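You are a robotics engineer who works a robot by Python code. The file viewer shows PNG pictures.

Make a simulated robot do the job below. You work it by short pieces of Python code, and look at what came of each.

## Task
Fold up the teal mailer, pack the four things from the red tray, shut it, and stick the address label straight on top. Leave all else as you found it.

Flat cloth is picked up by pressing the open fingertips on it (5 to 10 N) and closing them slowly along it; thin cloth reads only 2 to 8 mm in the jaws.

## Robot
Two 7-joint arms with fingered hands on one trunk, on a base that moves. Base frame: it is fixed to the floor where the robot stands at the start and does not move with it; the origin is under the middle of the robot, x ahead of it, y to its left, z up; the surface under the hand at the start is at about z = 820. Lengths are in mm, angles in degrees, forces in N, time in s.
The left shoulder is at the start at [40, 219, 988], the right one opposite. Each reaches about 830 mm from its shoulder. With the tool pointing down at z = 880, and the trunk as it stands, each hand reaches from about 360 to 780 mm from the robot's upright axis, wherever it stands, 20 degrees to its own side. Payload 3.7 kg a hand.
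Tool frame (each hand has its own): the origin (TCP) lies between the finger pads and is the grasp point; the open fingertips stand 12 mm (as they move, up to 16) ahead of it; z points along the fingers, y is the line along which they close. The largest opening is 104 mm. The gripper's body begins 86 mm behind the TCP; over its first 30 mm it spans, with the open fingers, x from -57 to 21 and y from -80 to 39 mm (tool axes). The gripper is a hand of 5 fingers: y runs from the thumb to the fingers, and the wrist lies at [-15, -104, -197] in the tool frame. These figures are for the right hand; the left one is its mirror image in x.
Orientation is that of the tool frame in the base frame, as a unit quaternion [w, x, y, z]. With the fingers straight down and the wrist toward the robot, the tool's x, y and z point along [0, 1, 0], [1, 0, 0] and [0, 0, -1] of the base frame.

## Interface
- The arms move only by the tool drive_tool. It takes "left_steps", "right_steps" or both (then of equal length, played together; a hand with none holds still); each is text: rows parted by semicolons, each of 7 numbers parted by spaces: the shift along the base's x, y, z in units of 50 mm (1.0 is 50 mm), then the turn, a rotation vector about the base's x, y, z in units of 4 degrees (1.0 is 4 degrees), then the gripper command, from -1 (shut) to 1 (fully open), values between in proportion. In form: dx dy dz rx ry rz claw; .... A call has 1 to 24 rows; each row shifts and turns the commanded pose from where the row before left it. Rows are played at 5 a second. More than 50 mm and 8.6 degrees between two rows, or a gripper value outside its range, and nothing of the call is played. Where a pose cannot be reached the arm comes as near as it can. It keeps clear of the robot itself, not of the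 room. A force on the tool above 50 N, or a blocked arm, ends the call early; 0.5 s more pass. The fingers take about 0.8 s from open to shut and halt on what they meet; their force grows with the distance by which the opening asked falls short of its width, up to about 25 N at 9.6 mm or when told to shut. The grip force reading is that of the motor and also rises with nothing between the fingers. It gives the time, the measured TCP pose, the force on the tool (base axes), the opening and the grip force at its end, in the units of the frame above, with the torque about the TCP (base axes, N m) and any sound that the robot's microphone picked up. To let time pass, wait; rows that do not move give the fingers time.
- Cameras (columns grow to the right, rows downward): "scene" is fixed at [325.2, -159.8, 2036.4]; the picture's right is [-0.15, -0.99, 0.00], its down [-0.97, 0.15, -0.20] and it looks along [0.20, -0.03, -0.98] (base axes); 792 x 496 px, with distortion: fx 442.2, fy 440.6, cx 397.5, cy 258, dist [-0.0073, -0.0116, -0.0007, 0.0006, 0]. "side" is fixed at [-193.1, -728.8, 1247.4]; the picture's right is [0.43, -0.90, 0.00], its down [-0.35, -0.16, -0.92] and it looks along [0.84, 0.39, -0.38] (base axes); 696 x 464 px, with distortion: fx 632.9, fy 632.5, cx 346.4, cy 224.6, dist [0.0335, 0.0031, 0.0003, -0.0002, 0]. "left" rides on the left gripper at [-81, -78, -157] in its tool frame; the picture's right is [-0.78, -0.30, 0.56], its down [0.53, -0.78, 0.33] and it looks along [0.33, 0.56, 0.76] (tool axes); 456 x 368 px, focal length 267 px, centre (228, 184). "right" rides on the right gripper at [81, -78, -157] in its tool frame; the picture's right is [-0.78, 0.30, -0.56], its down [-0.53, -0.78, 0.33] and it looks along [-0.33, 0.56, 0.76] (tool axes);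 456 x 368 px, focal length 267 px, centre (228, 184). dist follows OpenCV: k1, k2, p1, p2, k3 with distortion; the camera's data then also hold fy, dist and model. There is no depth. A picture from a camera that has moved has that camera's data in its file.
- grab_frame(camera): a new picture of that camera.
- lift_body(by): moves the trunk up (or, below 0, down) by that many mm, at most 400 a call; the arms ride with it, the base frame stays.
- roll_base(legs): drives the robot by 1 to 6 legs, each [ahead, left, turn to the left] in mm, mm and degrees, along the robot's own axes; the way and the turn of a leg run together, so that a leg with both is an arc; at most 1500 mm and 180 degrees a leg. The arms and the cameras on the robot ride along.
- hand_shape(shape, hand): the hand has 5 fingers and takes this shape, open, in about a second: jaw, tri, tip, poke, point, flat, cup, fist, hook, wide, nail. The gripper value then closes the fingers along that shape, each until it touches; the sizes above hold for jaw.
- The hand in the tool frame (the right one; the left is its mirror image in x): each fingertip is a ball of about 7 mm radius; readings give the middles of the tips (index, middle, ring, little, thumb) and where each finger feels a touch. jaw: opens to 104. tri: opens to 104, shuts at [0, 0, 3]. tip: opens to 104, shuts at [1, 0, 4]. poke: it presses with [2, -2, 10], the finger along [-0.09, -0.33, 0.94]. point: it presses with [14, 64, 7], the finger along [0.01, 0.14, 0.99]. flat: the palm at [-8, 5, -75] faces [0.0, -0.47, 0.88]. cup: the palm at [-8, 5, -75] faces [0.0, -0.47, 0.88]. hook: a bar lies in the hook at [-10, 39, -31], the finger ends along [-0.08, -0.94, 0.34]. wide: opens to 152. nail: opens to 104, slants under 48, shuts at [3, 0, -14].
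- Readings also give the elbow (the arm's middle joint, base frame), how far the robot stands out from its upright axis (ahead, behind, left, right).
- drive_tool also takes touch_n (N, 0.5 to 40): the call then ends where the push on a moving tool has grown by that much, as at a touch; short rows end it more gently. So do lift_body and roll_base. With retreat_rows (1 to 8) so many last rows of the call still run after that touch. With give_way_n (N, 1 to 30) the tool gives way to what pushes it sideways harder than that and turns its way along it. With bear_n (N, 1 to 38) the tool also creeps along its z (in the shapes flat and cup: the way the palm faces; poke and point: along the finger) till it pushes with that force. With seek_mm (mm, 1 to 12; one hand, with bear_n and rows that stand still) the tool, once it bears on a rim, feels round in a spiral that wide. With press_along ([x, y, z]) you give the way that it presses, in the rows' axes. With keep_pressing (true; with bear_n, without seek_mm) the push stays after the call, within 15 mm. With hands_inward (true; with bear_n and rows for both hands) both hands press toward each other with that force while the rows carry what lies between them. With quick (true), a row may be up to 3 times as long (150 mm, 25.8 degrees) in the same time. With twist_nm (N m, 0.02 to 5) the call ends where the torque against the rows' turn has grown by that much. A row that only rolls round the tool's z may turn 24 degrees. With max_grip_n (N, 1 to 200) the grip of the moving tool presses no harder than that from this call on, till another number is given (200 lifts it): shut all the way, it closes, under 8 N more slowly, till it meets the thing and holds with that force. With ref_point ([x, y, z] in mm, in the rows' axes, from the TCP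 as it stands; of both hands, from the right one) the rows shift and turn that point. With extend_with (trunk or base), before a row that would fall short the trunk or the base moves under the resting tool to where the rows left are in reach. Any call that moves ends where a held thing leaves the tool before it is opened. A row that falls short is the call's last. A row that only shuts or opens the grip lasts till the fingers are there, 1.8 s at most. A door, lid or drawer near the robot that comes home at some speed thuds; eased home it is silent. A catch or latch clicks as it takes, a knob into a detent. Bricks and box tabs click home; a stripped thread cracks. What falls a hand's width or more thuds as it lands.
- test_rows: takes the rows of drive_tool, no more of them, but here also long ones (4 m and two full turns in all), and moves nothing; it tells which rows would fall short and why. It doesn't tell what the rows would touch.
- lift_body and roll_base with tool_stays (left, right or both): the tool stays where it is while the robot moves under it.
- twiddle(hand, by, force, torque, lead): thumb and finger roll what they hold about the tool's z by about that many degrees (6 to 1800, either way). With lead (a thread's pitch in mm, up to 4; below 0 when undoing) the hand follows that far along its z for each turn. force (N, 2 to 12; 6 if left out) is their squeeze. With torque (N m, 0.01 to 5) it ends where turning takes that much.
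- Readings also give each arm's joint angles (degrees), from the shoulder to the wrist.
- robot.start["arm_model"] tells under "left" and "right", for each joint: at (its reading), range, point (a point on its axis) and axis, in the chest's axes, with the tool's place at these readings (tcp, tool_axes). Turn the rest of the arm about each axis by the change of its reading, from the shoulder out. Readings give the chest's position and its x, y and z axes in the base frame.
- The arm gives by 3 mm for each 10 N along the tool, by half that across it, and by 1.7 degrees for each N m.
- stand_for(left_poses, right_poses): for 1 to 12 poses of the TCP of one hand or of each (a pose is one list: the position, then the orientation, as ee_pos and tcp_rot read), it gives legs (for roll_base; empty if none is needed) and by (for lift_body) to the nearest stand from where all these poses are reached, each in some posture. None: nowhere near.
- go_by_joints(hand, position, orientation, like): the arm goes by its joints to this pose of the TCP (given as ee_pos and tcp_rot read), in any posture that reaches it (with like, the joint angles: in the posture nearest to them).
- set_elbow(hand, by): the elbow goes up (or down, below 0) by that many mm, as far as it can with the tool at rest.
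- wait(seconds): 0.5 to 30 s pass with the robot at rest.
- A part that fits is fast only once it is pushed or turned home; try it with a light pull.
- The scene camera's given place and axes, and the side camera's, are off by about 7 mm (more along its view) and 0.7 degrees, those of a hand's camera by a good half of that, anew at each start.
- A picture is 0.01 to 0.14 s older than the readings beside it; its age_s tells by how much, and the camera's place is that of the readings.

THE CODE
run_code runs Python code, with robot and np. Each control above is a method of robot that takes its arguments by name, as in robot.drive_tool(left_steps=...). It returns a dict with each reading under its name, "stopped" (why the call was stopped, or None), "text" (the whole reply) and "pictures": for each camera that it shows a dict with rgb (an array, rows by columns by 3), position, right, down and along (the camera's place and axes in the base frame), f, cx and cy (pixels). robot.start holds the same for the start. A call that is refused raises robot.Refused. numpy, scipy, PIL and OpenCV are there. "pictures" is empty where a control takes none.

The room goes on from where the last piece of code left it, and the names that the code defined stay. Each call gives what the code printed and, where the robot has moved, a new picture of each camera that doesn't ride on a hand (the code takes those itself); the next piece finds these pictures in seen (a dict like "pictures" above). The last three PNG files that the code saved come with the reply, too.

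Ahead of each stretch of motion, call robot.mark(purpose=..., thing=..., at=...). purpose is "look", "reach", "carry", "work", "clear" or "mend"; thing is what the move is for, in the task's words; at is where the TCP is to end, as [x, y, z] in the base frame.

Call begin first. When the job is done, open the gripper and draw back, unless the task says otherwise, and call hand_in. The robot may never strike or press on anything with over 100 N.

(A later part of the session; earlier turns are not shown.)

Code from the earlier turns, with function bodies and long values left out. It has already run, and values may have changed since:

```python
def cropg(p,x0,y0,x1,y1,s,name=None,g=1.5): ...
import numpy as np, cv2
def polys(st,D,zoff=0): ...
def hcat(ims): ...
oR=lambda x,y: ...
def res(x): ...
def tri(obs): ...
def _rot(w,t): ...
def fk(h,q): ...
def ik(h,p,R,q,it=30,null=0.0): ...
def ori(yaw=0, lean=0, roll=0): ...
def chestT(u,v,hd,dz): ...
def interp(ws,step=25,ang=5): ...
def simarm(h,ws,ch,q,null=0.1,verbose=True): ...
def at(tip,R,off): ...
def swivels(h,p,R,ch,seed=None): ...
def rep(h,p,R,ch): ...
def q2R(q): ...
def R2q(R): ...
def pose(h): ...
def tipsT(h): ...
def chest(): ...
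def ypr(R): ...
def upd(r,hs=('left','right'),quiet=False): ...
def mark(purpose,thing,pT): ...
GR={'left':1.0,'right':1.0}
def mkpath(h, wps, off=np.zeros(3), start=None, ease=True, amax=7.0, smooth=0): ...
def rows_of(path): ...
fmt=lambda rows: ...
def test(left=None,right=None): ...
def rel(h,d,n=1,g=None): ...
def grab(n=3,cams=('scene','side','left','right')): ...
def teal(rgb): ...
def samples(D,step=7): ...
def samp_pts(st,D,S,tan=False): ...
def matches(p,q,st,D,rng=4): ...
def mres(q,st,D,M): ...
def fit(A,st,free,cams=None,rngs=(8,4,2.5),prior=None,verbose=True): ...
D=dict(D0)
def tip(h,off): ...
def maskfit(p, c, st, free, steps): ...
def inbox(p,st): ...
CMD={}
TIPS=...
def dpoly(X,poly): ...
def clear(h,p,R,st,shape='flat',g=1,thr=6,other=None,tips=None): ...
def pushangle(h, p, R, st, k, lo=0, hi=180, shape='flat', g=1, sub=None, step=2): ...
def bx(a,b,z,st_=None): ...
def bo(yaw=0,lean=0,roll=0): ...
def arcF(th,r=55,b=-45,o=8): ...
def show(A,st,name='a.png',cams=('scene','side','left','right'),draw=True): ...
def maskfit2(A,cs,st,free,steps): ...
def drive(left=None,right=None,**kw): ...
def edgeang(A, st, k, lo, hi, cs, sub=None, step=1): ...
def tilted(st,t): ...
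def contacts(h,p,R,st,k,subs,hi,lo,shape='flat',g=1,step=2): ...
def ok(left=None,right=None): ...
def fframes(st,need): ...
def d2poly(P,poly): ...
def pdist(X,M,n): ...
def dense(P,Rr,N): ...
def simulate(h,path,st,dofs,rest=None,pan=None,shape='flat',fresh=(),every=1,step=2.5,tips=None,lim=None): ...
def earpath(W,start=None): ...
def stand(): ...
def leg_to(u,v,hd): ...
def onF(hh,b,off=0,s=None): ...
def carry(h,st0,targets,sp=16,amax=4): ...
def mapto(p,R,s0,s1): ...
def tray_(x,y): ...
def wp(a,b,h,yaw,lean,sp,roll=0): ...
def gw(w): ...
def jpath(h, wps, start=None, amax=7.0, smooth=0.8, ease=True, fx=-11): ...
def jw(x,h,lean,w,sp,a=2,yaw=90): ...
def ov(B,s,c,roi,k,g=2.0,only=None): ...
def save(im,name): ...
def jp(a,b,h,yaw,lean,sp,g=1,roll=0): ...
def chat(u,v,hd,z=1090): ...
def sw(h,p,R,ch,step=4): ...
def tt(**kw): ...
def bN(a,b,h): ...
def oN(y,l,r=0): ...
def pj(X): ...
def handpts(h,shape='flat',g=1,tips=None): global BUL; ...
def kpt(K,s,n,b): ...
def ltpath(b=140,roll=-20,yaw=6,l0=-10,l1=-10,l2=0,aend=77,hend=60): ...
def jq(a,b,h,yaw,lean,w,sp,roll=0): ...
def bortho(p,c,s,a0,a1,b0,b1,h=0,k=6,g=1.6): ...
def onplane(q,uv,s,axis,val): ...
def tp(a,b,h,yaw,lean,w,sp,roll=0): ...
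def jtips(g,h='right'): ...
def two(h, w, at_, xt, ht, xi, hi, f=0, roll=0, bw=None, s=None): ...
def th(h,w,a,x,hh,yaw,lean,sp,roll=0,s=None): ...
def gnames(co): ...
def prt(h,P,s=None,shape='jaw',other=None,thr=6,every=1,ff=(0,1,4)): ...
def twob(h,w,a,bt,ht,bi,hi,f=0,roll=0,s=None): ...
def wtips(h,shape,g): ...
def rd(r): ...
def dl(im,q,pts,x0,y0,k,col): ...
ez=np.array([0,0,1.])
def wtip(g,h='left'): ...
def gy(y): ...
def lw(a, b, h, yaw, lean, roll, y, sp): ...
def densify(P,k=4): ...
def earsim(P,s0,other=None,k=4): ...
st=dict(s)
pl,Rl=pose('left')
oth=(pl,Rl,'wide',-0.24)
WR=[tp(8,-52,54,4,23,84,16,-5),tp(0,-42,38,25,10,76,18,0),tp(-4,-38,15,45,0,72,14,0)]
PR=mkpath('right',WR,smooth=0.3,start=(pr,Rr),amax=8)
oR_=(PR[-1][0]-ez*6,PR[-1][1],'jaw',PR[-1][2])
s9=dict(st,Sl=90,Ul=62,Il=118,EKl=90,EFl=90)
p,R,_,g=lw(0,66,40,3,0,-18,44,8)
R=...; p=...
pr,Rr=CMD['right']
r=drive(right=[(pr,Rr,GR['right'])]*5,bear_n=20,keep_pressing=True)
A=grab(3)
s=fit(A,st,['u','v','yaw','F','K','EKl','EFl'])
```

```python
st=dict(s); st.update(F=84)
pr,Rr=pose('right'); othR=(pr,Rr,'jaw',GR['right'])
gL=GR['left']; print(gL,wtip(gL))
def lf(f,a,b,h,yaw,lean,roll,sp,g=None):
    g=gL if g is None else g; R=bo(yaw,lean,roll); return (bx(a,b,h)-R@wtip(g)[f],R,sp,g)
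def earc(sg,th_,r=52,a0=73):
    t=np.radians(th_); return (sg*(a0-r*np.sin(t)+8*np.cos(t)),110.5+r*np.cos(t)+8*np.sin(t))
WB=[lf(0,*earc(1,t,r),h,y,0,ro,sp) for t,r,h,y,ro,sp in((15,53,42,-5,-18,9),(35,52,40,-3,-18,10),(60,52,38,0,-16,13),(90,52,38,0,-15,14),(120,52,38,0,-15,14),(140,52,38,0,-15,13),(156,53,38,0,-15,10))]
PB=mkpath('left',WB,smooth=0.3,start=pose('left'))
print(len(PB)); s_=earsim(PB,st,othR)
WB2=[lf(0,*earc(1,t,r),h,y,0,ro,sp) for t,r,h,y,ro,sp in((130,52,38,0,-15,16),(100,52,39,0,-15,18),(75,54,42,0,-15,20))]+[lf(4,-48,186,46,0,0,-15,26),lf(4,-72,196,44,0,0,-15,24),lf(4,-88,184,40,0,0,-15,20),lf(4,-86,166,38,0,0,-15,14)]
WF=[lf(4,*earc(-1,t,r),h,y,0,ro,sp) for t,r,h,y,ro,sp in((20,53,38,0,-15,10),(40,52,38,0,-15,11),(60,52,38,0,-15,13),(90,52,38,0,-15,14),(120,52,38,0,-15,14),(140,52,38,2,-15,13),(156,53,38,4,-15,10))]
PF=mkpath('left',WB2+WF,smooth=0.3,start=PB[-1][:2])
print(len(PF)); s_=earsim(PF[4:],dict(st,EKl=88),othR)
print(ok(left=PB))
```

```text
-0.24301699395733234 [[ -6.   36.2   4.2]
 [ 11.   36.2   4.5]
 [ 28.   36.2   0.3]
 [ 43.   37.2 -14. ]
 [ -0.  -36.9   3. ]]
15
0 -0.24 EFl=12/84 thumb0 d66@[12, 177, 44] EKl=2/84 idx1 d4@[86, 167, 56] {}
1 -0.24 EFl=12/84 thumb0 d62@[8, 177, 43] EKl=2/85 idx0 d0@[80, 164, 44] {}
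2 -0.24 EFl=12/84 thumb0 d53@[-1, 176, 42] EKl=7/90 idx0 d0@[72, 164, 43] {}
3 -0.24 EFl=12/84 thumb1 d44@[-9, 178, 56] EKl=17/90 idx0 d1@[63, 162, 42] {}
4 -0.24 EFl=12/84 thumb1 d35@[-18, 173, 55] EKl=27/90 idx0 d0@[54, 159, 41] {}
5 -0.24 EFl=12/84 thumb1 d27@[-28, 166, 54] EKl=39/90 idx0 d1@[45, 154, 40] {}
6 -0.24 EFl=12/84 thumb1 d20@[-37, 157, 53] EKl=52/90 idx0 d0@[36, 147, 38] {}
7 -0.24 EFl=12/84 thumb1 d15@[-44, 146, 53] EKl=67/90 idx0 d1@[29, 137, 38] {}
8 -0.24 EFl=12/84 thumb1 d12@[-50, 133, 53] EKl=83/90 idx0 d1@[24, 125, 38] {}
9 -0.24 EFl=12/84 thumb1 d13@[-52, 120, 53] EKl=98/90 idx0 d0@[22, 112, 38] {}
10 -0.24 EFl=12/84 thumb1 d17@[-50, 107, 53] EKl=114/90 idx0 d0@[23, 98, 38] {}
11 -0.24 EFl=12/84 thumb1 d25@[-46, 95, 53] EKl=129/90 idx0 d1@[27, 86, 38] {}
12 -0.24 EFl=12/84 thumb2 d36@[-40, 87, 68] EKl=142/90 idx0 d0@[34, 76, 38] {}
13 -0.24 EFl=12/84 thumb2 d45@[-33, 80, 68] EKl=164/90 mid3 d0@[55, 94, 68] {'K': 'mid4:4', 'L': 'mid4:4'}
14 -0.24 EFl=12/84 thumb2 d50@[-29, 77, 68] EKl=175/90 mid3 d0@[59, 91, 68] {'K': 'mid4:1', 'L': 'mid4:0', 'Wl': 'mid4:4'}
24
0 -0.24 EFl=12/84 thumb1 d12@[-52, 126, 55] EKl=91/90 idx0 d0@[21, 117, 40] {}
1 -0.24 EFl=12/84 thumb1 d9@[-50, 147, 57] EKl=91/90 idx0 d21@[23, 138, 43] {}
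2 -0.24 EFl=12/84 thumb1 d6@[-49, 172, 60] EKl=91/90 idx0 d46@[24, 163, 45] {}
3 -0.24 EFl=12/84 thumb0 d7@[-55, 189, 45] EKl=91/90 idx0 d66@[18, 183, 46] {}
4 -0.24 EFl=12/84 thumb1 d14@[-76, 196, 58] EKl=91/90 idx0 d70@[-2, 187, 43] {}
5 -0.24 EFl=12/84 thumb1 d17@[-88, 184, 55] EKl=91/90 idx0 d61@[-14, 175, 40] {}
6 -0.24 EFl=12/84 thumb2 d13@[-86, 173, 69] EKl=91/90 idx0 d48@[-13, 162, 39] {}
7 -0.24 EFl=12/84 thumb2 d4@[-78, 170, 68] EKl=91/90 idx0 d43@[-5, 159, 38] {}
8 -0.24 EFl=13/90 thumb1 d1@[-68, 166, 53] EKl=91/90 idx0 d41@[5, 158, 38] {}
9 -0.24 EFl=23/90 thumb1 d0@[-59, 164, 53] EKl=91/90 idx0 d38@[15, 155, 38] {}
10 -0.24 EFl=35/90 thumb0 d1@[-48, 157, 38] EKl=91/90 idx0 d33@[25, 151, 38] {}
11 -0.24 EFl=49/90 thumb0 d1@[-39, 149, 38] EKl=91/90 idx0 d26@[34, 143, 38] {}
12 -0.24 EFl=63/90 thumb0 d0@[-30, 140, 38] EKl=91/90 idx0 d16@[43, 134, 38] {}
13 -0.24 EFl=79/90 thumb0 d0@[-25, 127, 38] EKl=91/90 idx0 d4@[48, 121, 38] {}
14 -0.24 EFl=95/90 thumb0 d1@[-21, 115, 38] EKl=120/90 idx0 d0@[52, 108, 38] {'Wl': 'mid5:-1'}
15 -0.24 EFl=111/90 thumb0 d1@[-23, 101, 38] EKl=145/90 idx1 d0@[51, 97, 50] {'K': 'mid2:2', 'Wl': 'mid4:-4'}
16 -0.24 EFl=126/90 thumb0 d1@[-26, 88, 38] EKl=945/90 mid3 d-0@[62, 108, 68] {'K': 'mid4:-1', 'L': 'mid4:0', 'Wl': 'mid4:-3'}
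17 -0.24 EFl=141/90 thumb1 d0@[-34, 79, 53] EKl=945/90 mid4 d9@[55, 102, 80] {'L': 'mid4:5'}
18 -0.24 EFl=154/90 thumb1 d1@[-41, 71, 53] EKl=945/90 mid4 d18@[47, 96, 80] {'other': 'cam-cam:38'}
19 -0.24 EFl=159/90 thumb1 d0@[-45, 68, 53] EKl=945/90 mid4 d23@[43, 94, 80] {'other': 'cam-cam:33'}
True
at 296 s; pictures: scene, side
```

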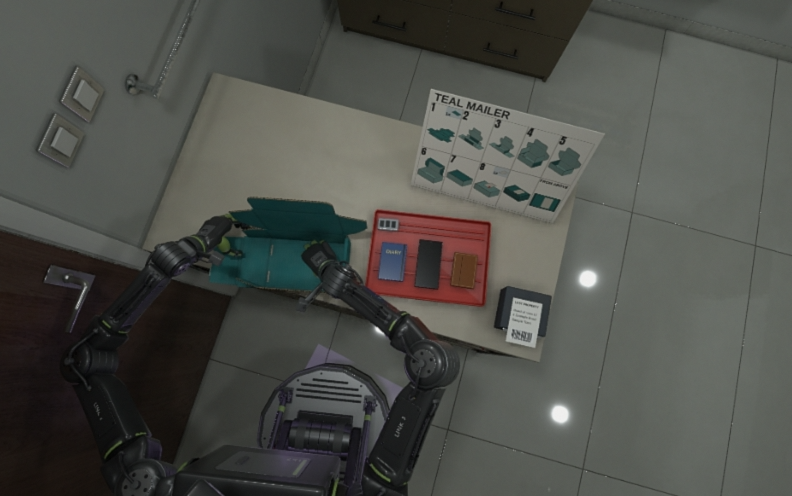

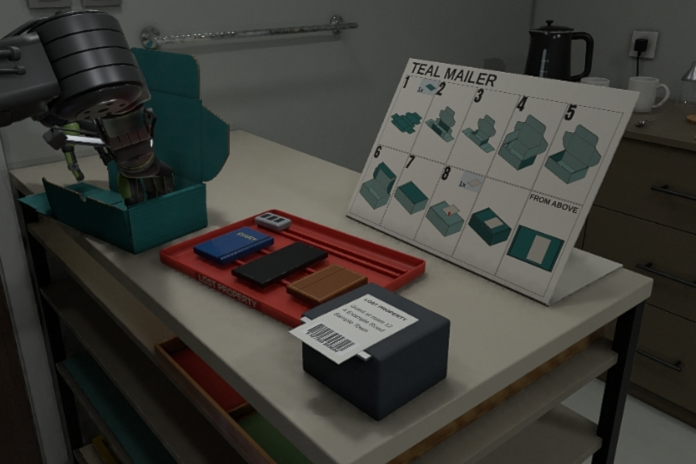

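```python
WB=[lf(0,*earc(1,t,r),h,y,le,ro,sp) for t,r,h,y,le,ro,sp in((15,53,42,-5,2,-18,9),(35,52,40,-2,4,-18,10),(60,52,38,2,7,-16,13),(90,52,38,6,10,-15,14),(120,52,38,10,12,-15,14),(140,52,38,12,12,-15,13),(153,53,38,13,12,-15,10))]
PB=mkpath('left',WB,smooth=0.3,start=pose('left'))
print(len(PB)); s_=earsim(PB,st,othR)
g2=gy(10)
WB2=[lf(0,*earc(1,t,r),h,y,le,ro,sp) for t,r,h,y,le,ro,sp in((130,52,38,11,12,-15,16),(100,52,39,8,11,-15,18),(75,54,42,5,10,-15,20))]+[lf(4,-36,184,48,2,10,-15,26,gy(26)),lf(4,-68,198,44,0,8,-15,24,g2),lf(4,-88,184,40,0,8,-15,20,g2),lf(4,-86,168,38,0,8,-15,14,g2)]
WF=[lf(4,*earc(-1,t,r),h,y,le,ro,sp,g2) for t,r,h,y,le,ro,sp in((20,53,36,0,8,-15,10),(40,51,36,0,8,-15,11),(60,48,36,0,8,-15,13),(90,44,36,0,8,-15,14),(120,48,36,0,5,-16,14),(140,52,36,0,2,-18,13),(153,53,36,0,0,-18,10))]
PF=mkpath('left',WB2+WF,smooth=0.3,start=PB[-1][:2])
print(len(PF)); s_=earsim(PF[4:],dict(st,EKl=88),othR)
print(ok(left=PB))
```

```text
15
0 -0.24 EFl=12/84 thumb0 d66@[12, 177, 44] EKl=2/84 idx1 d4@[86, 167, 56] {}
1 -0.24 EFl=12/84 thumb1 d61@[8, 180, 58] EKl=2/85 idx1 d0@[81, 167, 55] {}
2 -0.24 EFl=12/84 thumb1 d52@[-1, 180, 55] EKl=7/90 idx0 d0@[72, 164, 43] {}
3 -0.24 EFl=12/84 thumb1 d43@[-10, 177, 53] EKl=17/90 idx0 d1@[63, 162, 42] {}
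4 -0.24 EFl=12/84 thumb1 d34@[-20, 172, 50] EKl=27/90 idx0 d0@[54, 159, 41] {}
5 -0.24 EFl=12/84 thumb2 d25@[-30, 168, 63] EKl=39/90 idx0 d0@[45, 154, 39] {}
6 -0.24 EFl=12/84 thumb2 d17@[-40, 157, 60] EKl=53/90 idx0 d1@[36, 147, 38] {}
7 -0.24 EFl=12/84 thumb3 d12@[-49, 147, 73] EKl=66/90 idx0 d0@[29, 137, 38] {}
8 -0.24 EFl=12/84 thumb3 d9@[-55, 132, 71] EKl=82/90 idx0 d1@[24, 125, 38] {}
9 -0.24 EFl=12/84 thumb4 d8@[-60, 120, 84] EKl=96/90 idx0 d0@[22, 113, 38] {}
10 -0.24 EFl=12/84 thumb4 d11@[-59, 104, 83] EKl=111/90 idx0 d0@[23, 101, 38] {'other': 'cam-cam:36'}
11 -0.24 EFl=12/84 thumb4 d19@[-57, 90, 82] EKl=125/90 idx0 d0@[26, 89, 38] {'other': 'cam-cam:19'}
12 -0.24 EFl=12/84 thumb4 d32@[-51, 77, 82] EKl=139/90 idx0 d0@[32, 78, 38] {'other': 'cam-cam:6'}
13 -0.24 EFl=12/84 thumb5 d43@[-45, 71, 97] EKl=150/90 idx0 d0@[39, 70, 38] {'other': 'cam-cam:-2'}
14 -0.24 EFl=12/84 palm d45@[-46, 122, 131] EKl=155/90 idx0 d0@[42, 67, 38] {'other': 'cam-cam:-4'}
25
0 -0.24 EFl=12/84 thumb3 d7@[-59, 120, 71] EKl=93/90 idx0 d1@[21, 116, 40] {}
1 -0.25 EFl=12/84 thumb3 d6@[-56, 141, 75] EKl=93/90 idx0 d19@[23, 135, 43] {}
2 -0.38 EFl=12/84 thumb2 d8@[-50, 164, 68] EKl=93/90 idx0 d41@[19, 157, 50] {}
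3 -0.51 EFl=12/84 thumb1 d13@[-43, 185, 61] EKl=93/90 idx0 d63@[14, 178, 56] {}
4 -0.71 EFl=12/84 thumb1 d9@[-56, 193, 61] EKl=93/90 idx0 d72@[-14, 185, 53] {}
5 -0.9 EFl=12/84 thumb0 d13@[-66, 196, 44] EKl=93/90 idx0 d88@[-43, 190, 48] {}
6 -0.93 EFl=13/90 idx0 d1@[-61, 183, 45] EKl=93/90 idx1 d91@[-58, 185, 56] {}
7 -0.93 EFl=16/90 idx2 d0@[-61, 175, 64] EKl=93/90 idx2 d85@[-61, 175, 64] {}
8 -0.93 EFl=24/90 idx2 d1@[-57, 166, 63] EKl=93/90 idx2 d75@[-57, 166, 63] {}
9 -0.93 EFl=33/90 idx2 d0@[-47, 164, 62] EKl=93/90 idx2 d67@[-47, 164, 62] {}
10 -0.93 EFl=42/90 idx2 d1@[-38, 162, 61] EKl=93/90 idx2 d60@[-38, 162, 61] {}
11 -0.93 EFl=51/90 idx2 d1@[-28, 157, 61] EKl=93/90 idx1 d51@[-31, 155, 50] {}
12 -0.93 EFl=60/90 idx0 d1@[-24, 147, 39] EKl=93/90 idx1 d41@[-22, 149, 50] {}
13 -0.93 EFl=72/90 idx0 d1@[-17, 137, 39] EKl=93/90 idx0 d28@[-17, 137, 39] {}
14 -0.93 EFl=84/90 idx0 d0@[-12, 125, 39] EKl=93/90 idx1 d15@[-9, 127, 50] {}
15 -0.93 EFl=97/90 idx0 d1@[-9, 111, 39] EKl=93/90 idx1 d3@[-6, 114, 50] {}
16 -0.93 EFl=110/90 thumb1 d0@[-33, 107, 50] EKl=101/90 idx2 d1@[-1, 103, 60] {}
17 -0.93 EFl=128/90 thumb2 d0@[-38, 96, 65] EKl=109/90 idx2 d0@[-1, 90, 60] {}
18 -0.93 EFl=144/90 thumb2 d0@[-41, 85, 65] EKl=112/90 mid2 d1@[6, 95, 52] {}
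19 -0.93 EFl=156/90 thumb2 d0@[-46, 77, 65] EKl=115/90 mid3 d1@[6, 90, 61] {'other': 'cam-cam:42'}
20 -0.93 EFl=162/90 thumb2 d0@[-49, 73, 65] EKl=115/90 mid3 d0@[3, 86, 61] {'other': 'cam-cam:39'}
True
at 296 s; pictures: scene, side
```

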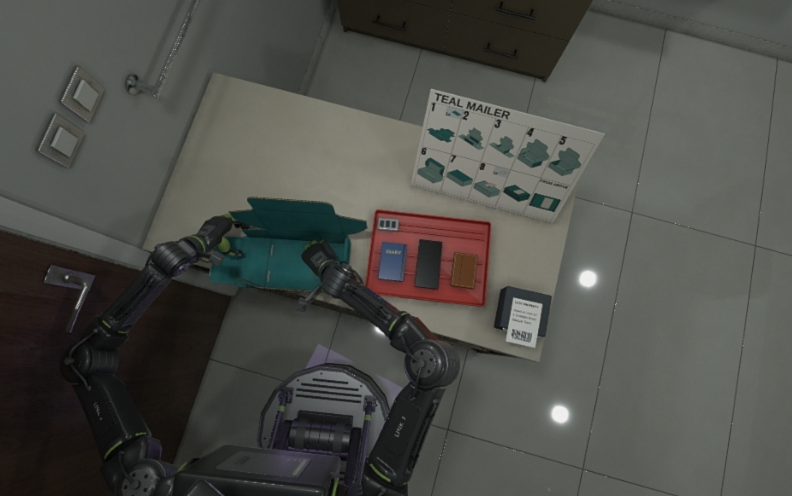

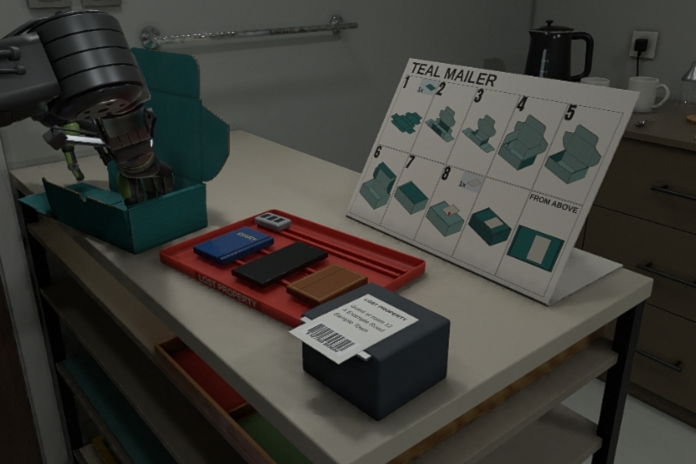

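```python
WB=[lf(0,*earc(1,t,r),h,y,le,ro,sp) for t,r,h,y,le,ro,sp in((15,53,42,-5,1,-18,9),(35,52,40,-3,2,-19,10),(60,52,38,0,4,-21,13),(90,52,38,3,6,-24,14),(120,52,38,5,7,-27,14),(140,53,38,6,7,-29,13),(150,54,38,7,7,-30,10))]
PB=mkpath('left',WB,smooth=0.3,start=pose('left'))
print(len(PB)); s_=earsim(PB,st,othR)
g2=gy(44)
WB2=[lf(0,*earc(1,t,r),h,y,le,ro,sp) for t,r,h,y,le,ro,sp in((130,52,38,6,7,-28,16),(100,52,39,4,6,-25,18),(75,54,42,4,5,-22,20))]+[lf(4,-46,188,46,4,4,-19,26,gy(40)),lf(4,-72,197,44,6,2,-17,24,g2),lf(4,-88,184,40,8,0,-15,20,g2),lf(4,-86,168,38,10,0,-15,14,g2)]
WF=[lf(4,*earc(-1,t,r),h,y,le,ro,sp,g2) for t,r,h,y,le,ro,sp in((20,53,36,12,0,-15,10),(40,52,36,16,0,-15,11),(60,52,36,22,0,-15,13),(90,52,36,32,0,-15,14),(120,52,36,42,0,-15,14),(136,53,36,48,0,-15,13),(146,54,36,52,0,-15,10))]
PF=mkpath('left',WB2+WF,smooth=0.3,start=PB[-1][:2])
print(len(PF)); s_=earsim(PF[4:],dict(st,EKl=85),othR)
print(ok(left=PB))
```

```text
15
0 -0.24 EFl=12/84 thumb0 d66@[12, 177, 44] EKl=2/84 idx1 d4@[86, 167, 56] {}
1 -0.24 EFl=12/84 thumb1 d62@[8, 180, 58] EKl=2/85 idx0 d0@[80, 164, 44] {}
2 -0.24 EFl=12/84 thumb1 d53@[-1, 180, 56] EKl=7/90 idx0 d1@[72, 164, 43] {}
3 -0.24 EFl=12/84 thumb1 d44@[-9, 178, 54] EKl=16/90 idx0 d0@[64, 163, 42] {}
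4 -0.24 EFl=12/84 thumb1 d35@[-18, 174, 53] EKl=26/90 idx0 d0@[55, 160, 41] {}
5 -0.24 EFl=12/84 thumb1 d27@[-27, 168, 51] EKl=37/90 idx0 d0@[46, 155, 40] {}
6 -0.24 EFl=12/84 thumb2 d19@[-38, 163, 63] EKl=51/90 idx0 d1@[37, 148, 39] {}
7 -0.24 EFl=12/84 thumb2 d13@[-46, 153, 61] EKl=64/90 idx0 d0@[30, 139, 38] {}
8 -0.24 EFl=12/84 thumb2 d10@[-51, 140, 59] EKl=79/90 idx0 d0@[25, 127, 38] {}
9 -0.24 EFl=12/84 thumb3 d8@[-56, 132, 72] EKl=93/90 idx0 d0@[21, 116, 38] {}
10 -0.24 EFl=12/84 thumb3 d12@[-55, 119, 71] EKl=108/90 idx0 d0@[23, 103, 38] {}
11 -0.24 EFl=12/84 thumb4 d14@[-54, 112, 84] EKl=123/90 idx0 d1@[25, 90, 38] {}
12 -0.24 EFl=12/84 thumb4 d21@[-49, 102, 84] EKl=136/90 idx0 d0@[30, 80, 38] {}
13 -0.24 EFl=12/84 thumb4 d29@[-43, 93, 83] EKl=148/90 idx0 d1@[36, 71, 38] {}
14 -0.24 EFl=12/84 thumb4 d33@[-41, 89, 83] EKl=152/90 idx0 d0@[39, 68, 38] {}
22
0 -0.24 EFl=12/84 thumb2 d8@[-55, 131, 61] EKl=87/90 idx0 d0@[22, 121, 41] {}
1 -0.23 EFl=12/84 thumb2 d7@[-53, 151, 66] EKl=87/90 idx0 d22@[25, 142, 44] {}
2 -0.18 EFl=12/84 thumb1 d6@[-49, 171, 57] EKl=87/90 idx0 d46@[30, 167, 49] {}
3 -0.13 EFl=12/84 thumb0 d9@[-50, 189, 45] EKl=87/90 idx0 d69@[31, 189, 52] {}
4 -0.04 EFl=12/84 thumb0 d14@[-73, 195, 44] EKl=87/90 idx0 d77@[16, 198, 47] {}
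5 -0.04 EFl=12/84 thumb1 d16@[-86, 186, 56] EKl=87/90 idx0 d68@[2, 190, 41] {}
6 -0.04 EFl=12/84 thumb2 d12@[-85, 175, 69] EKl=87/90 idx0 d57@[3, 179, 39] {}
7 -0.04 EFl=12/84 thumb2 d3@[-76, 171, 68] EKl=87/90 idx0 d55@[11, 177, 38] {}
8 -0.04 EFl=14/90 thumb1 d1@[-67, 167, 52] EKl=87/90 idx0 d55@[21, 176, 37] {}
9 -0.04 EFl=25/90 thumb1 d1@[-57, 163, 51] EKl=87/90 idx0 d55@[31, 175, 36] {}
10 -0.04 EFl=38/90 thumb0 d1@[-46, 156, 36] EKl=87/90 idx0 d54@[41, 174, 36] {}
11 -0.04 EFl=55/90 thumb0 d0@[-35, 145, 36] EKl=87/90 thumb0 d42@[-35, 145, 36] {}
12 -0.04 EFl=76/90 thumb0 d1@[-26, 130, 36] EKl=87/90 thumb0 d26@[-26, 130, 36] {}
13 -0.04 EFl=96/90 thumb0 d0@[-22, 113, 36] EKl=87/90 thumb1 d16@[-23, 116, 51] {}
14 -0.04 EFl=115/90 thumb0 d0@[-23, 97, 36] EKl=87/90 thumb1 d22@[-25, 99, 51] {}
15 -0.04 EFl=132/90 thumb1 d0@[-29, 86, 51] EKl=87/90 idx0 d23@[39, 142, 36] {}
16 -0.04 EFl=145/90 thumb1 d1@[-35, 76, 51] EKl=87/90 idx0 d18@[28, 138, 36] {'other': 'wrist-cam:42'}
17 -0.04 EFl=150/90 thumb2 d0@[-39, 75, 67] EKl=87/90 idx0 d16@[23, 136, 36] {'other': 'wrist-cam:36'}
True
at 296 s; pictures: scene, side
```

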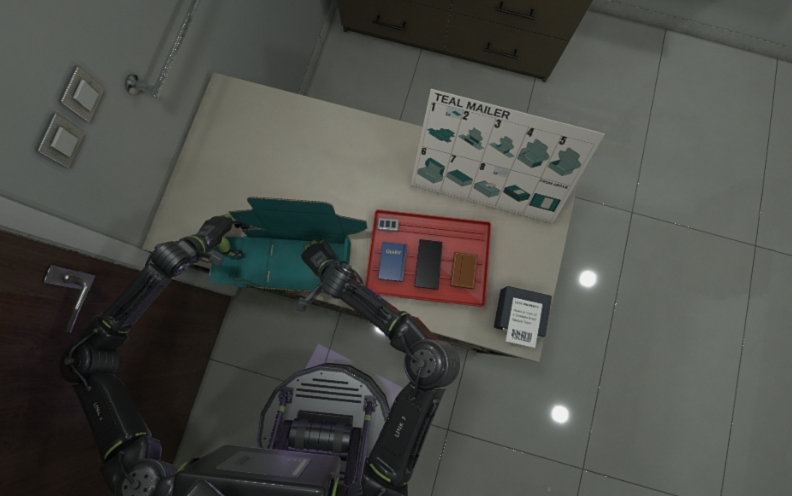

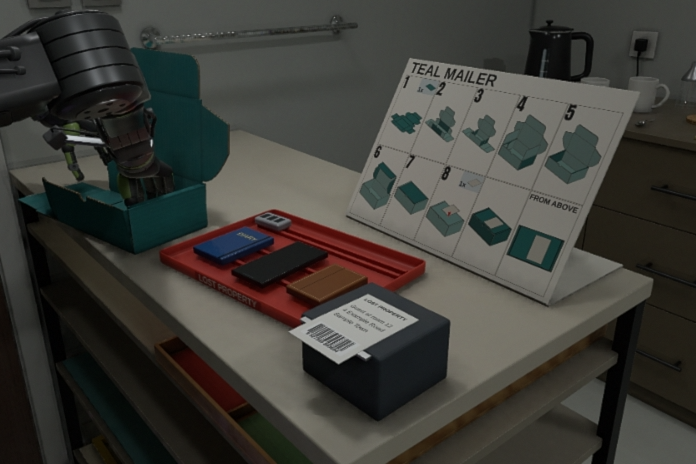

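```python
WB=[lf(0,*earc(1,t,r),h,y,le,ro,sp) for t,r,h,y,le,ro,sp in((15,53,42,-5,1,-18,9),(35,52,40,-3,2,-19,10),(60,52,38,0,4,-21,13),(90,52,38,3,6,-24,14),(120,52,38,5,7,-27,14),(140,53,38,6,7,-29,13),(155,54,38,7,7,-30,10))]
PB=mkpath('left',WB,smooth=0.3,start=pose('left'))
s_=earsim(PB[-2:],dict(st,EKl=145,K=90),othR)
mark('work','left back ear of the mailer',PB[-1][0])
r=drive(left=PB[:8]); Fl=np.linalg.norm(r['left_contact_force'])
if Fl<6 and not r['stopped']:
    r=drive(left=PB[7:])
rd(r)
A=grab(3)
s=fit(A,dict(st,EKl=155,K=88),['u','v','yaw','K','EKl'])
show(A,s,'a.png')
print(np.round([inbox(t,s)[0] for t in tipsT('left')],1))
```

```text
0 -0.24 EFl=12/84 thumb4 d33@[-40, 90, 83] EKl=152/90 idx0 d0@[40, 68, 38] {}
1 -0.24 EFl=12/84 palm d36@[-44, 156, 125] EKl=157/90 idx0 d1@[43, 65, 38] {}
t=298.3  {'left_touch': [[-10.6, 32.8, 4.8], None, None, None, None], 'right_still pressing with': 20, 'right_touch': [[11.5, 38.4, 12.2], [-9.3, 33.6, 11.9], None, None, [3.1, -41.1, 12.6]], "left joints allow a turn about the tool's z of": [190.0, -140.0]}
  l p [463.1 424.  859.5] ypr [ 11.9   4.5 -21.7] F [1.3 1.3 0.3] w 56.9 g 0.0 elb [  95.  656. 1006.] q [62, 53, -67, 107, 50, -55, 66]
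t=301.0  {'left_touch': [[-11.3, 43.1, 5.4], None, None, None, None], 'right_still pressing with': 20, 'right_touch': [None, [-10.3, 35.3, 12.2], None, None, [4.8, -40.0, 11.9]], "left joints allow a turn about the tool's z of": [40.0, -130.0]}
  l p [493.  354.6 856. ] ypr [ 18.1   6.9 -29.9] F [-1.4  0.4  0.3] w 57.7 g 0.0 elb [134. 625. 976.] q [60, 43, -66, 107, 36, -56, 83]
left F(T) [-1.4  0.4  0.3] tq [-0.02, -0.03, 0.02] tips [[-5.7, 35.9, 4.6], [10.5, 35.7, 3.8], [28.2, 36.4, 1.5], [42.4, 38.1, -12.4], [0.0, -36.2, 2.8]] touch [[-11.3, 43.1, 5.4], None, None, None, None]
right F(T) [-0.6 -1.7 20.4] tq [-0.04, -0.11, -0.03] tips [[7.1, 36.6, 4.0], [-11.0, 34.8, 3.9], [-27.3, 35.8, 1.9], [-41.8, 37.7, -12.7], [0.3, -35.2, 3.0]] touch [None, [-10.3, 35.3, 12.2], None, None, [4.8, -40.0, 11.9]]
[] None
u=499.0(0.1) v=285.4(0.3) yaw=11.3(0.1) K=84.9(0.1) EKl=154.7(9.8) {'scene': (185, 0.33), 'side': (120, 0.3), 'left': (33, 0.26), 'right': (4, 0.33)}
[[ 44.1  66.2  37.2]
 [ 43.   80.6  29.8]
 [ 42.6  97.2  23.2]
 [ 41.3 116.4  28.3]
 [-27.5  63.4  27.2]]
at 301 s; pictures: scene, side, a.png
```

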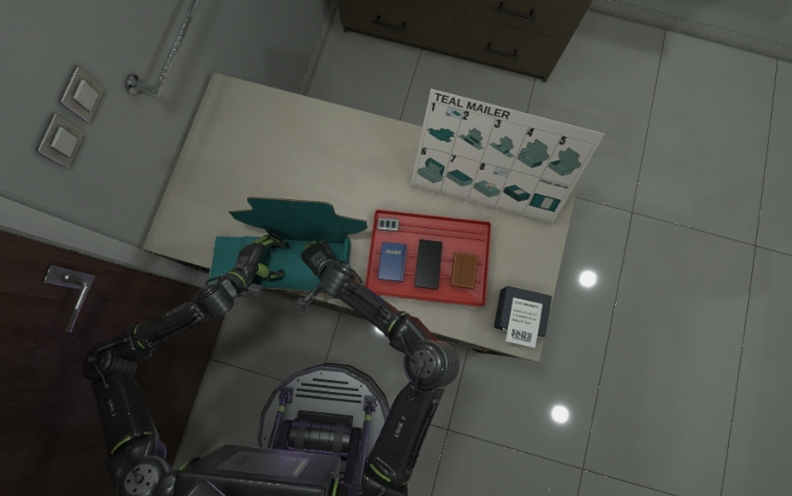

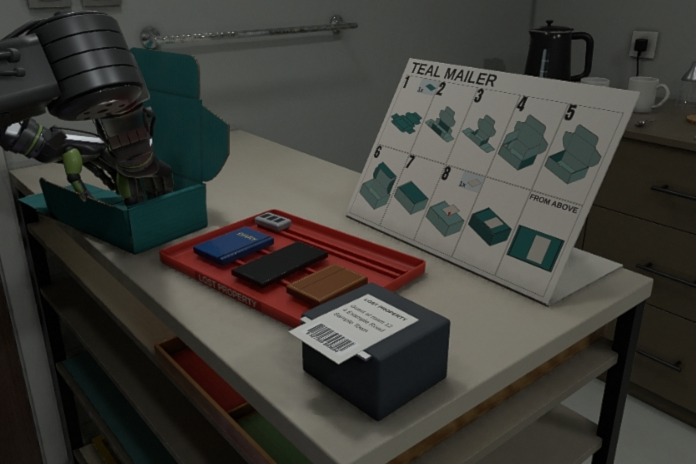

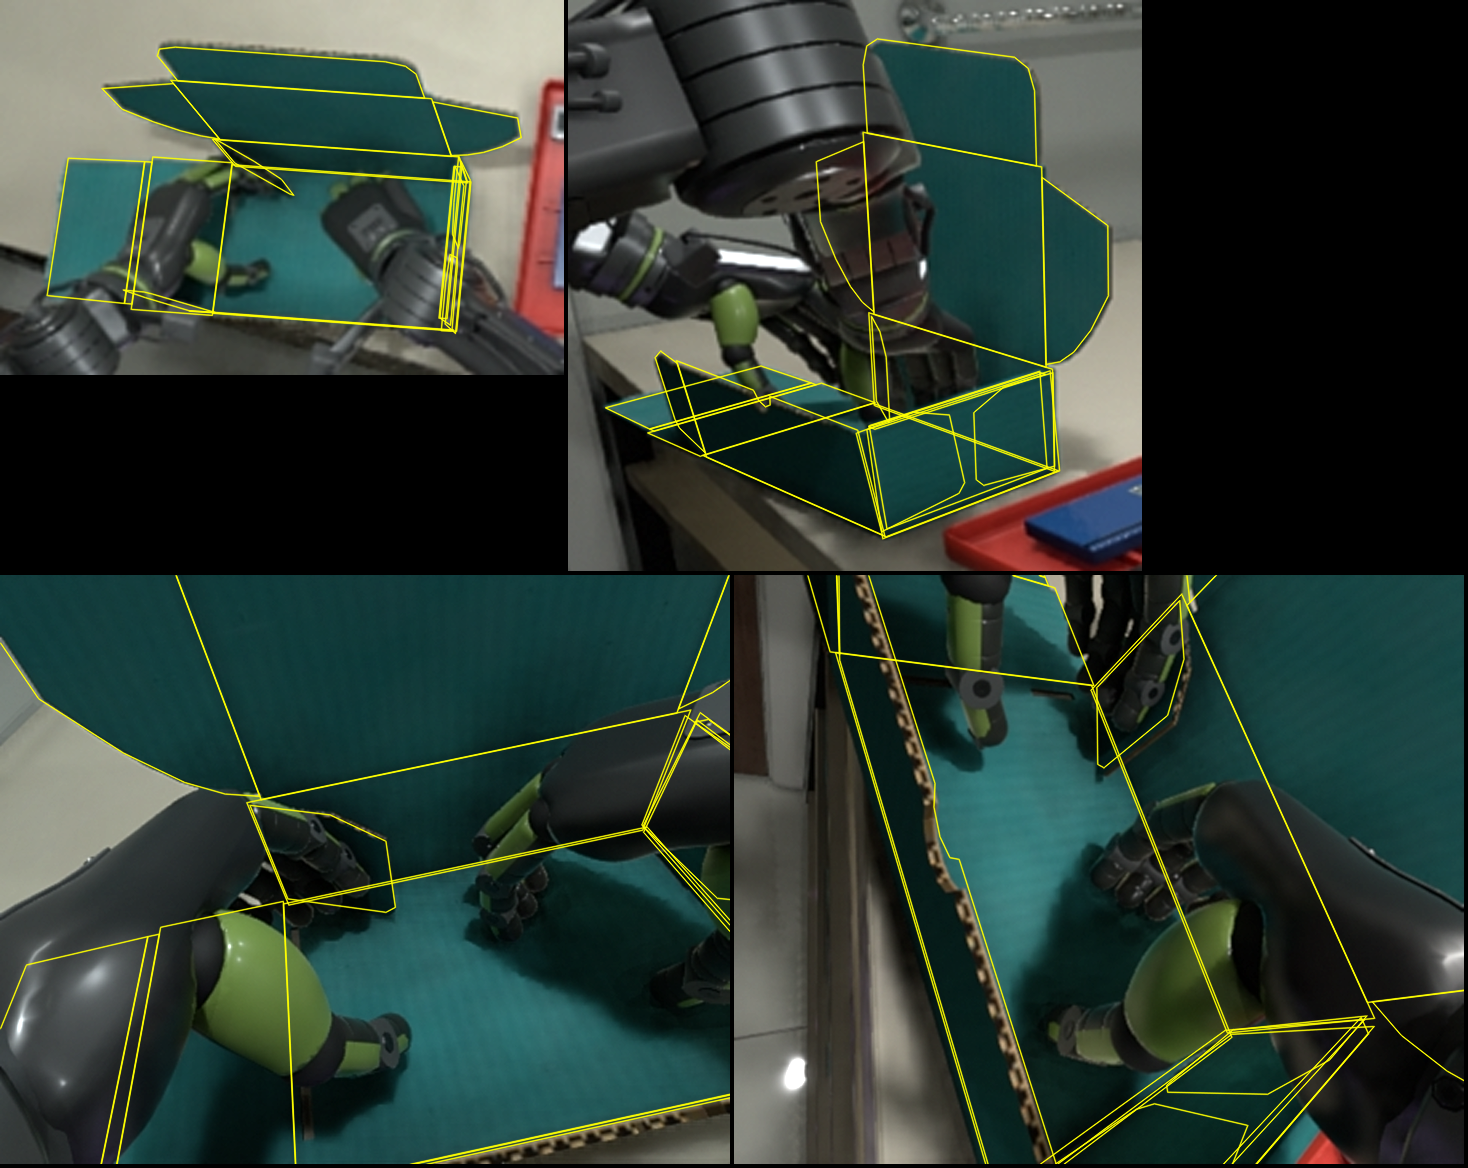

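```python
st.update(u=s['u'],v=s['v'],yaw=s['yaw'],K=s['K'])
WB2=[lf(0,*earc(1,t,r),h,y,le,ro,sp) for t,r,h,y,le,ro,sp in((130,52,38,6,7,-28,16),(100,52,39,4,6,-25,18),(75,54,42,4,5,-22,20))]+[lf(4,-44,189,46,4,4,-19,26,gy(40)),lf(4,-72,198,44,6,2,-17,24,g2),lf(4,-90,184,40,8,0,-15,20,g2),lf(4,-86,168,38,10,0,-15,14,g2)]
WF=[lf(4,*earc(-1,t,r,75),h,y,le,ro,sp,g2) for t,r,h,y,le,ro,sp in((20,53,36,12,0,-15,10),(40,52,36,16,0,-15,11),(60,52,36,22,0,-15,13),(90,52,36,32,0,-15,14),(120,52,36,41,0,-16,14),(138,53,36,46,0,-17,13),(151,54,36,49,0,-18,10))]
PF=mkpath('left',WB2+WF,smooth=0.3,start=CMD['left'])
s_=earsim(PF[4:],dict(st,EKl=85),othR)
print(len(PF),tt(left=PF))
mark('work','left front ear of the mailer',PF[-1][0])
r=drive(left=PF[:16]); Fl=np.linalg.norm(r['left_contact_force'])
if Fl<6 and not r['stopped']:
    r=drive(left=PF[15:])
rd(r)
A=grab(3)
s=fit(A,dict(st,EKl=90,EFl=152),['u','v','yaw','K','EKl','EFl'])
show(A,s,'a.png')
print(np.round([inbox(t,s)[0] for t in tipsT('left')],1))
```

```text
0 -0.24 EFl=12/84 thumb3 d9@[-56, 130, 74] EKl=95/90 idx0 d0@[21, 114, 40] {}
1 -0.24 EFl=12/84 thumb2 d8@[-53, 143, 64] EKl=95/90 idx0 d20@[23, 134, 42] {}
2 -0.2 EFl=12/84 thumb2 d7@[-50, 166, 69] EKl=95/90 idx0 d43@[29, 157, 47] {}
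3 -0.16 EFl=12/84 thumb0 d10@[-45, 182, 45] EKl=95/90 idx0 d66@[35, 182, 51] {}
4 -0.08 EFl=12/84 thumb0 d11@[-61, 195, 45] EKl=95/90 idx0 d82@[24, 196, 50] {}
5 -0.04 EFl=12/84 thumb1 d16@[-81, 194, 57] EKl=95/90 idx0 d83@[8, 196, 44] {}
6 -0.04 EFl=12/84 thumb1 d17@[-88, 181, 55] EKl=95/90 idx0 d74@[0, 186, 40] {}
7 -0.04 EFl=12/84 thumb2 d9@[-83, 173, 69] EKl=95/90 idx0 d65@[5, 177, 38] {}
8 -0.04 EFl=12/85 thumb2 d1@[-73, 171, 68] EKl=95/90 idx0 d63@[14, 176, 37] {}
9 -0.04 EFl=17/90 thumb1 d1@[-64, 166, 51] EKl=95/90 idx0 d61@[24, 175, 36] {}
10 -0.04 EFl=29/90 thumb1 d0@[-54, 161, 51] EKl=95/90 idx0 d60@[34, 175, 36] {}
11 -0.04 EFl=44/90 thumb0 d0@[-43, 151, 36] EKl=95/90 idx0 d57@[44, 173, 36] {}
12 -0.04 EFl=64/90 thumb0 d1@[-32, 139, 36] EKl=95/90 thumb0 d41@[-32, 139, 36] {}
13 -0.04 EFl=86/90 thumb0 d1@[-25, 122, 36] EKl=95/90 thumb0 d25@[-25, 122, 36] {}
14 -0.04 EFl=106/90 thumb0 d1@[-25, 106, 36] EKl=95/90 thumb1 d20@[-26, 108, 51] {}
15 -0.04 EFl=124/90 thumb1 d0@[-28, 93, 51] EKl=95/90 thumb1 d24@[-28, 93, 51] {}
16 -0.04 EFl=140/90 thumb1 d0@[-34, 81, 51] EKl=95/90 idx0 d22@[34, 137, 37] {}
17 -0.04 EFl=153/90 thumb2 d1@[-42, 76, 66] EKl=95/90 idx0 d18@[25, 132, 37] {}
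18 -0.04 EFl=159/90 thumb2 d1@[-46, 73, 66] EKl=95/90 idx0 d16@[21, 130, 37] {'other': 'wrist-cam:43'}
23 every row is in reach
t=304.5  {'left_touch': [None, None, None, None, [-6.2, -43.3, 3.3]], 'right_still pressing with': 20, 'right_touch': [[9.9, 38.1, 11.9], [-10.1, 36.2, 12.3], None, None, [3.8, -40.8, 12.2]], "left joints allow a turn about the tool's z of": [200.0, -120.0]}
  l p [467.4 449.1 860.9] ypr [ 29.7  -0.  -15.3] F [-0.7 -0.1 -0.8] w 72.3 g 0.0 elb [ 122.  643. 1017.] q [67, 48, -69, 106, 44, -75, 82]
t=306.4  {'left_touch': [None, None, None, None, [1.9, -57.5, -19.4]], 'right_still pressing with': 20, 'right_touch': [None, [-9.0, 34.8, 11.8], None, None, [3.5, -42.4, 11.1]], "left joints allow a turn about the tool's z of": [90.0, -60.0]}
  l p [466.8 383.2 861.2] ypr [ 60.1  -0.4 -18.1] F [ 0.1 -0.4 -0.3] w 73.4 g 0.1 elb [194. 572. 990.] q [68, 30, -71, 105, 32, -104, 117]
left F(T) [ 0.1 -0.4 -0.3] tq [-0.03, -0.01, 0.01] tips [[-6.1, 43.6, 3.6], [11.0, 42.9, 3.8], [28.0, 43.7, 0.8], [42.1, 44.7, -13.2], [-0.8, -44.4, 3.0]] touch [None, None, None, None, [1.9, -57.5, -19.4]]
right F(T) [-0.4 -0.4 19.2] tq [0.05, -0.26, -0.04] tips [[6.6, 35.7, 3.6], [-10.6, 36.2, 4.0], [-27.3, 35.8, 1.9], [-41.8, 37.7, -12.7], [0.4, -37.6, 2.5]] touch [None, [-9.0, 34.8, 11.8], None, None, [3.5, -42.4, 11.1]]
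[] None
u=498.8(0.4) v=285.3(0.3) yaw=11.4(0.1) K=84.8(0.1) EKl=81.8(1.5) EFl=152.0(10.0) {'scene': (201, 0.31), 'side': (111, 0.31), 'left': (27, 0.38), 'right': (4, 2.51)}
[[ 22.  130.4  37.4]
 [  9.4 140.5  31.9]
 [ -2.9 152.4  29.5]
 [-15.5 165.   38.4]
 [-40.1  67.8  36.9]]
at 306 s; pictures: scene, side, a.png
```

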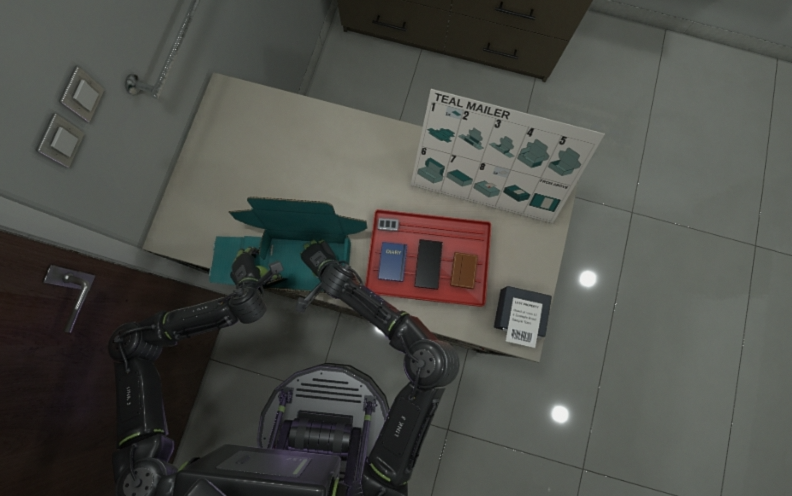

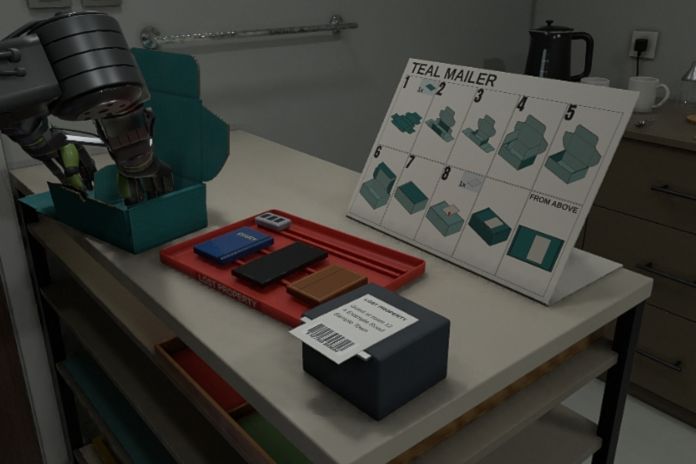

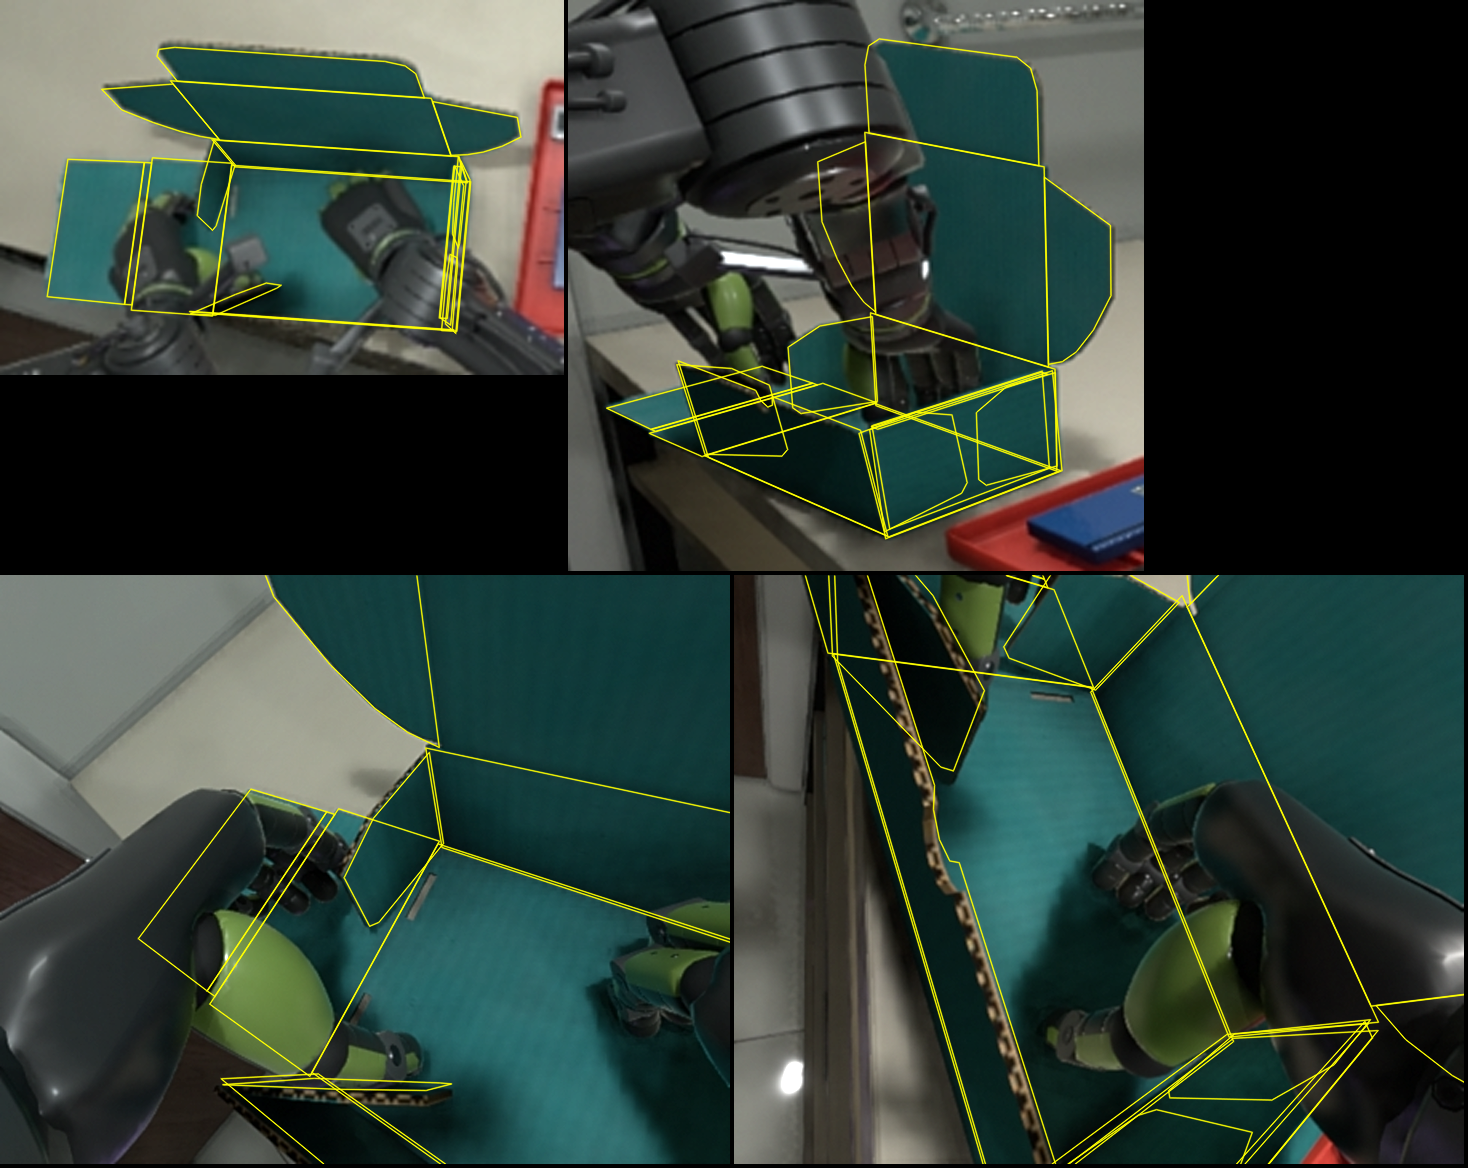

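```python
st.update(u=s['u'],v=s['v'],yaw=s['yaw'],K=s['K'],EKl=82,EFl=82)
print({k:np.round(v).tolist() for k,v in TIPS.items()})
FT=np.array(TIPS['flat'])*[-1,1,1]
def ff(f,a,b,h,yaw,lean,roll,sp):
    R=bo(yaw,lean,roll); return (bx(a,b,h)-R@FT[f],R,sp,1.0)
def sarc(S,r,o=8):
    t=np.radians(S); return (113.5+r*np.cos(t)+o*np.sin(t), r*np.sin(t)-o*np.cos(t))
def tarc(ph,r,o=8):
    t=np.radians(ph); return (111.5-r*np.sin(t)+o*np.cos(t), 80+r*np.cos(t)+o*np.sin(t))
def wallsim(P,s0,shape,other=None,k=4,tipsf=None,ph0=0):
    s_=dict(s0); ph=ph0
    for j,(p,R,g) in enumerate(densify(P,k)):
        tips=tipsf(g) if tipsf else None
        P_,R_,N_=handpts('left',shape,g,tips); X=p+P_@R.T
        for it in range(200):
            PP=polys(s_,D,-1); dd=np.array([dpoly(X,PP[e])-R_-1 for e in('Sl','Ul','Il')]); e,i=np.unravel_index(dd.argmin(),dd.shape)
            if dd[e,i]>0: break
            if s_['Sl']<90: s_['Sl']+=1
            elif e==0: break
            else: ph+=1; s_['Ul']=ph*0.38; s_['Il']=ph*0.62
        if j%k==0:
            cl=clear('left',p,R,s_,shape,g,9,other,tips)
            for e_ in('Sl','Ul','Il'): cl.pop(e_,0)
            print(j//k,np.round(ypr(R)),'S',s_['Sl'],'ph',ph,('Sl','Ul','Il')[e],N_[i],'d%.0f'%dd[e,i],np.round(inbox(X[i],s_)[0]).astype(int).tolist(),cl)
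    return s_
w0=ff(1,-92,250,-22,-11,12,0,20)
WS=[ff(1,-48,250,-22,-11,12,0,18),ff(1,-48,250,4,-11,12,0,12),ff(0,-44,*sarc(16,118),-13,12,0,14),ff(0,-34,*sarc(32,118),-18,12,0,20),ff(0,-26,*sarc(50,118),-25,12,0,22),ff(0,-20,*sarc(70,120),-32,12,0,22),ff(0,-16,*sarc(88,124),-38,12,0,20),
    ff(0,-14,*tarc(25,47),-40,10,0,12),ff(0,-14,*tarc(55,47),-40,6,0,14),ff(0,-14,*tarc(85,47),-40,0,0,14),ff(0,-14,*tarc(108,47),-40,-6,0,12)]
PS=mkpath('left',WS,smooth=0.3,start=w0[:2]); PS[0]=(PS[0][0],PS[0][1],1.0); PS=[(p,R,1.0) for p,R,g in PS]
print(len(PS), np.round(w0[0]))
s_=wallsim(PS,dict(st,EKl=90,EFl=90,Ul=0,Il=0),'flat',othR)
```

```text
{'flat': [[11.0, 94.0, -21.0], [-10.0, 106.0, -19.0], [-33.0, 97.0, -24.0], [-54.0, 74.0, -34.0], [40.0, 57.0, -47.0]], 'jaw': [[6, 59, 3], [-11, 59, 4], [-28, 60, 0], [-43, 57, -19], [0, -60, 2]], 'jaw0': [[6, 7, 4], [-11, 7, 4], [-27, 8, 0], [-42, 10, -12], [0, -8, 3]], 'wide': [[5.0, 82.0, -14.0], [-12.0, 82.0, -13.0], [-28.0, 82.0, -16.0], [-45.0, 76.0, -37.0], [0.0, -84.0, -14.0]], 'wide0': [[6, 7, 4], [-11, 7, 4], [-27, 8, 0], [-42, 10, -12], [0, -8, 3]]}
21 [259. 501. 759.]
0 [ 0. 12.  0.] S 0 ph 0 Il mid0 d26 [-92, 250, -22] {}
1 [ 0. 12.  0.] S 0 ph 0 Il mid0 d19 [-83, 250, -22] {}
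2 [ 0. 12.  0.] S 0 ph 0 Il mid1 d9 [-76, 252, -16] {}
3 [ 0. 12.  0.] S 1 ph 0 Il mid2 d2 [-71, 254, -8] {}
4 [ 0. 12.  0.] S 5 ph 0 Il mid2 d0 [-70, 254, 3] {}
5 [ 0. 12.  0.] S 10 ph 0 Il mid2 d0 [-69, 254, 15] {}
6 [-0. 12.  0.] S 16 ph 0 Il mid3 d1 [-72, 255, 32] {}
7 [-1. 12. -0.] S 22 ph 0 Il mid4 d1 [-73, 257, 48] {}
8 [-4. 12.  0.] S 30 ph 0 Il idx3 d2 [-69, 233, 56] {}
9 [-7. 12.  0.] S 38 ph 0 Il idx4 d1 [-72, 231, 80] {}
10 [-11.  12.   0.] S 47 ph 0 Il idx4 d1 [-66, 220, 99] {}
11 [-15.  12.  -0.] S 56 ph 0 Il idx0 d2 [-24, 187, 92] {}
12 [-19.  12.   0.] S 71 ph 0 Il thumb0 d0 [-71, 163, 124] {}
13 [-23.  12.   0.] S 80 ph 0 Il thumb0 d1 [-69, 145, 134] {}
14 [-27.  12.   0.] S 88 ph 0 Il idx0 d0 [-16, 126, 123] {}
15 [-28.  11.   0.] S 90 ph 12 Il idx0 d1 [-15, 112, 125] {}
16 [-29.  10.   0.] S 90 ph 27 Il idx0 d0 [-14, 99, 125] {}
17 [-29.   7.   0.] S 90 ph 46 Il idx0 d0 [-14, 85, 118] {}
18 [-29.   3.   0.] S 90 ph 69 Il idx0 d0 [-14, 72, 104] {}
19 [-29.  -3.   0.] S 90 ph 100 Il mid0 d0 [9, 73, 82] {}
20 [-29.  -6.   0.] S 90 ph 142 Il ring0 d0 [17, 95, 75] {}
at 306 s; pictures: none, as the robot has not moved
```

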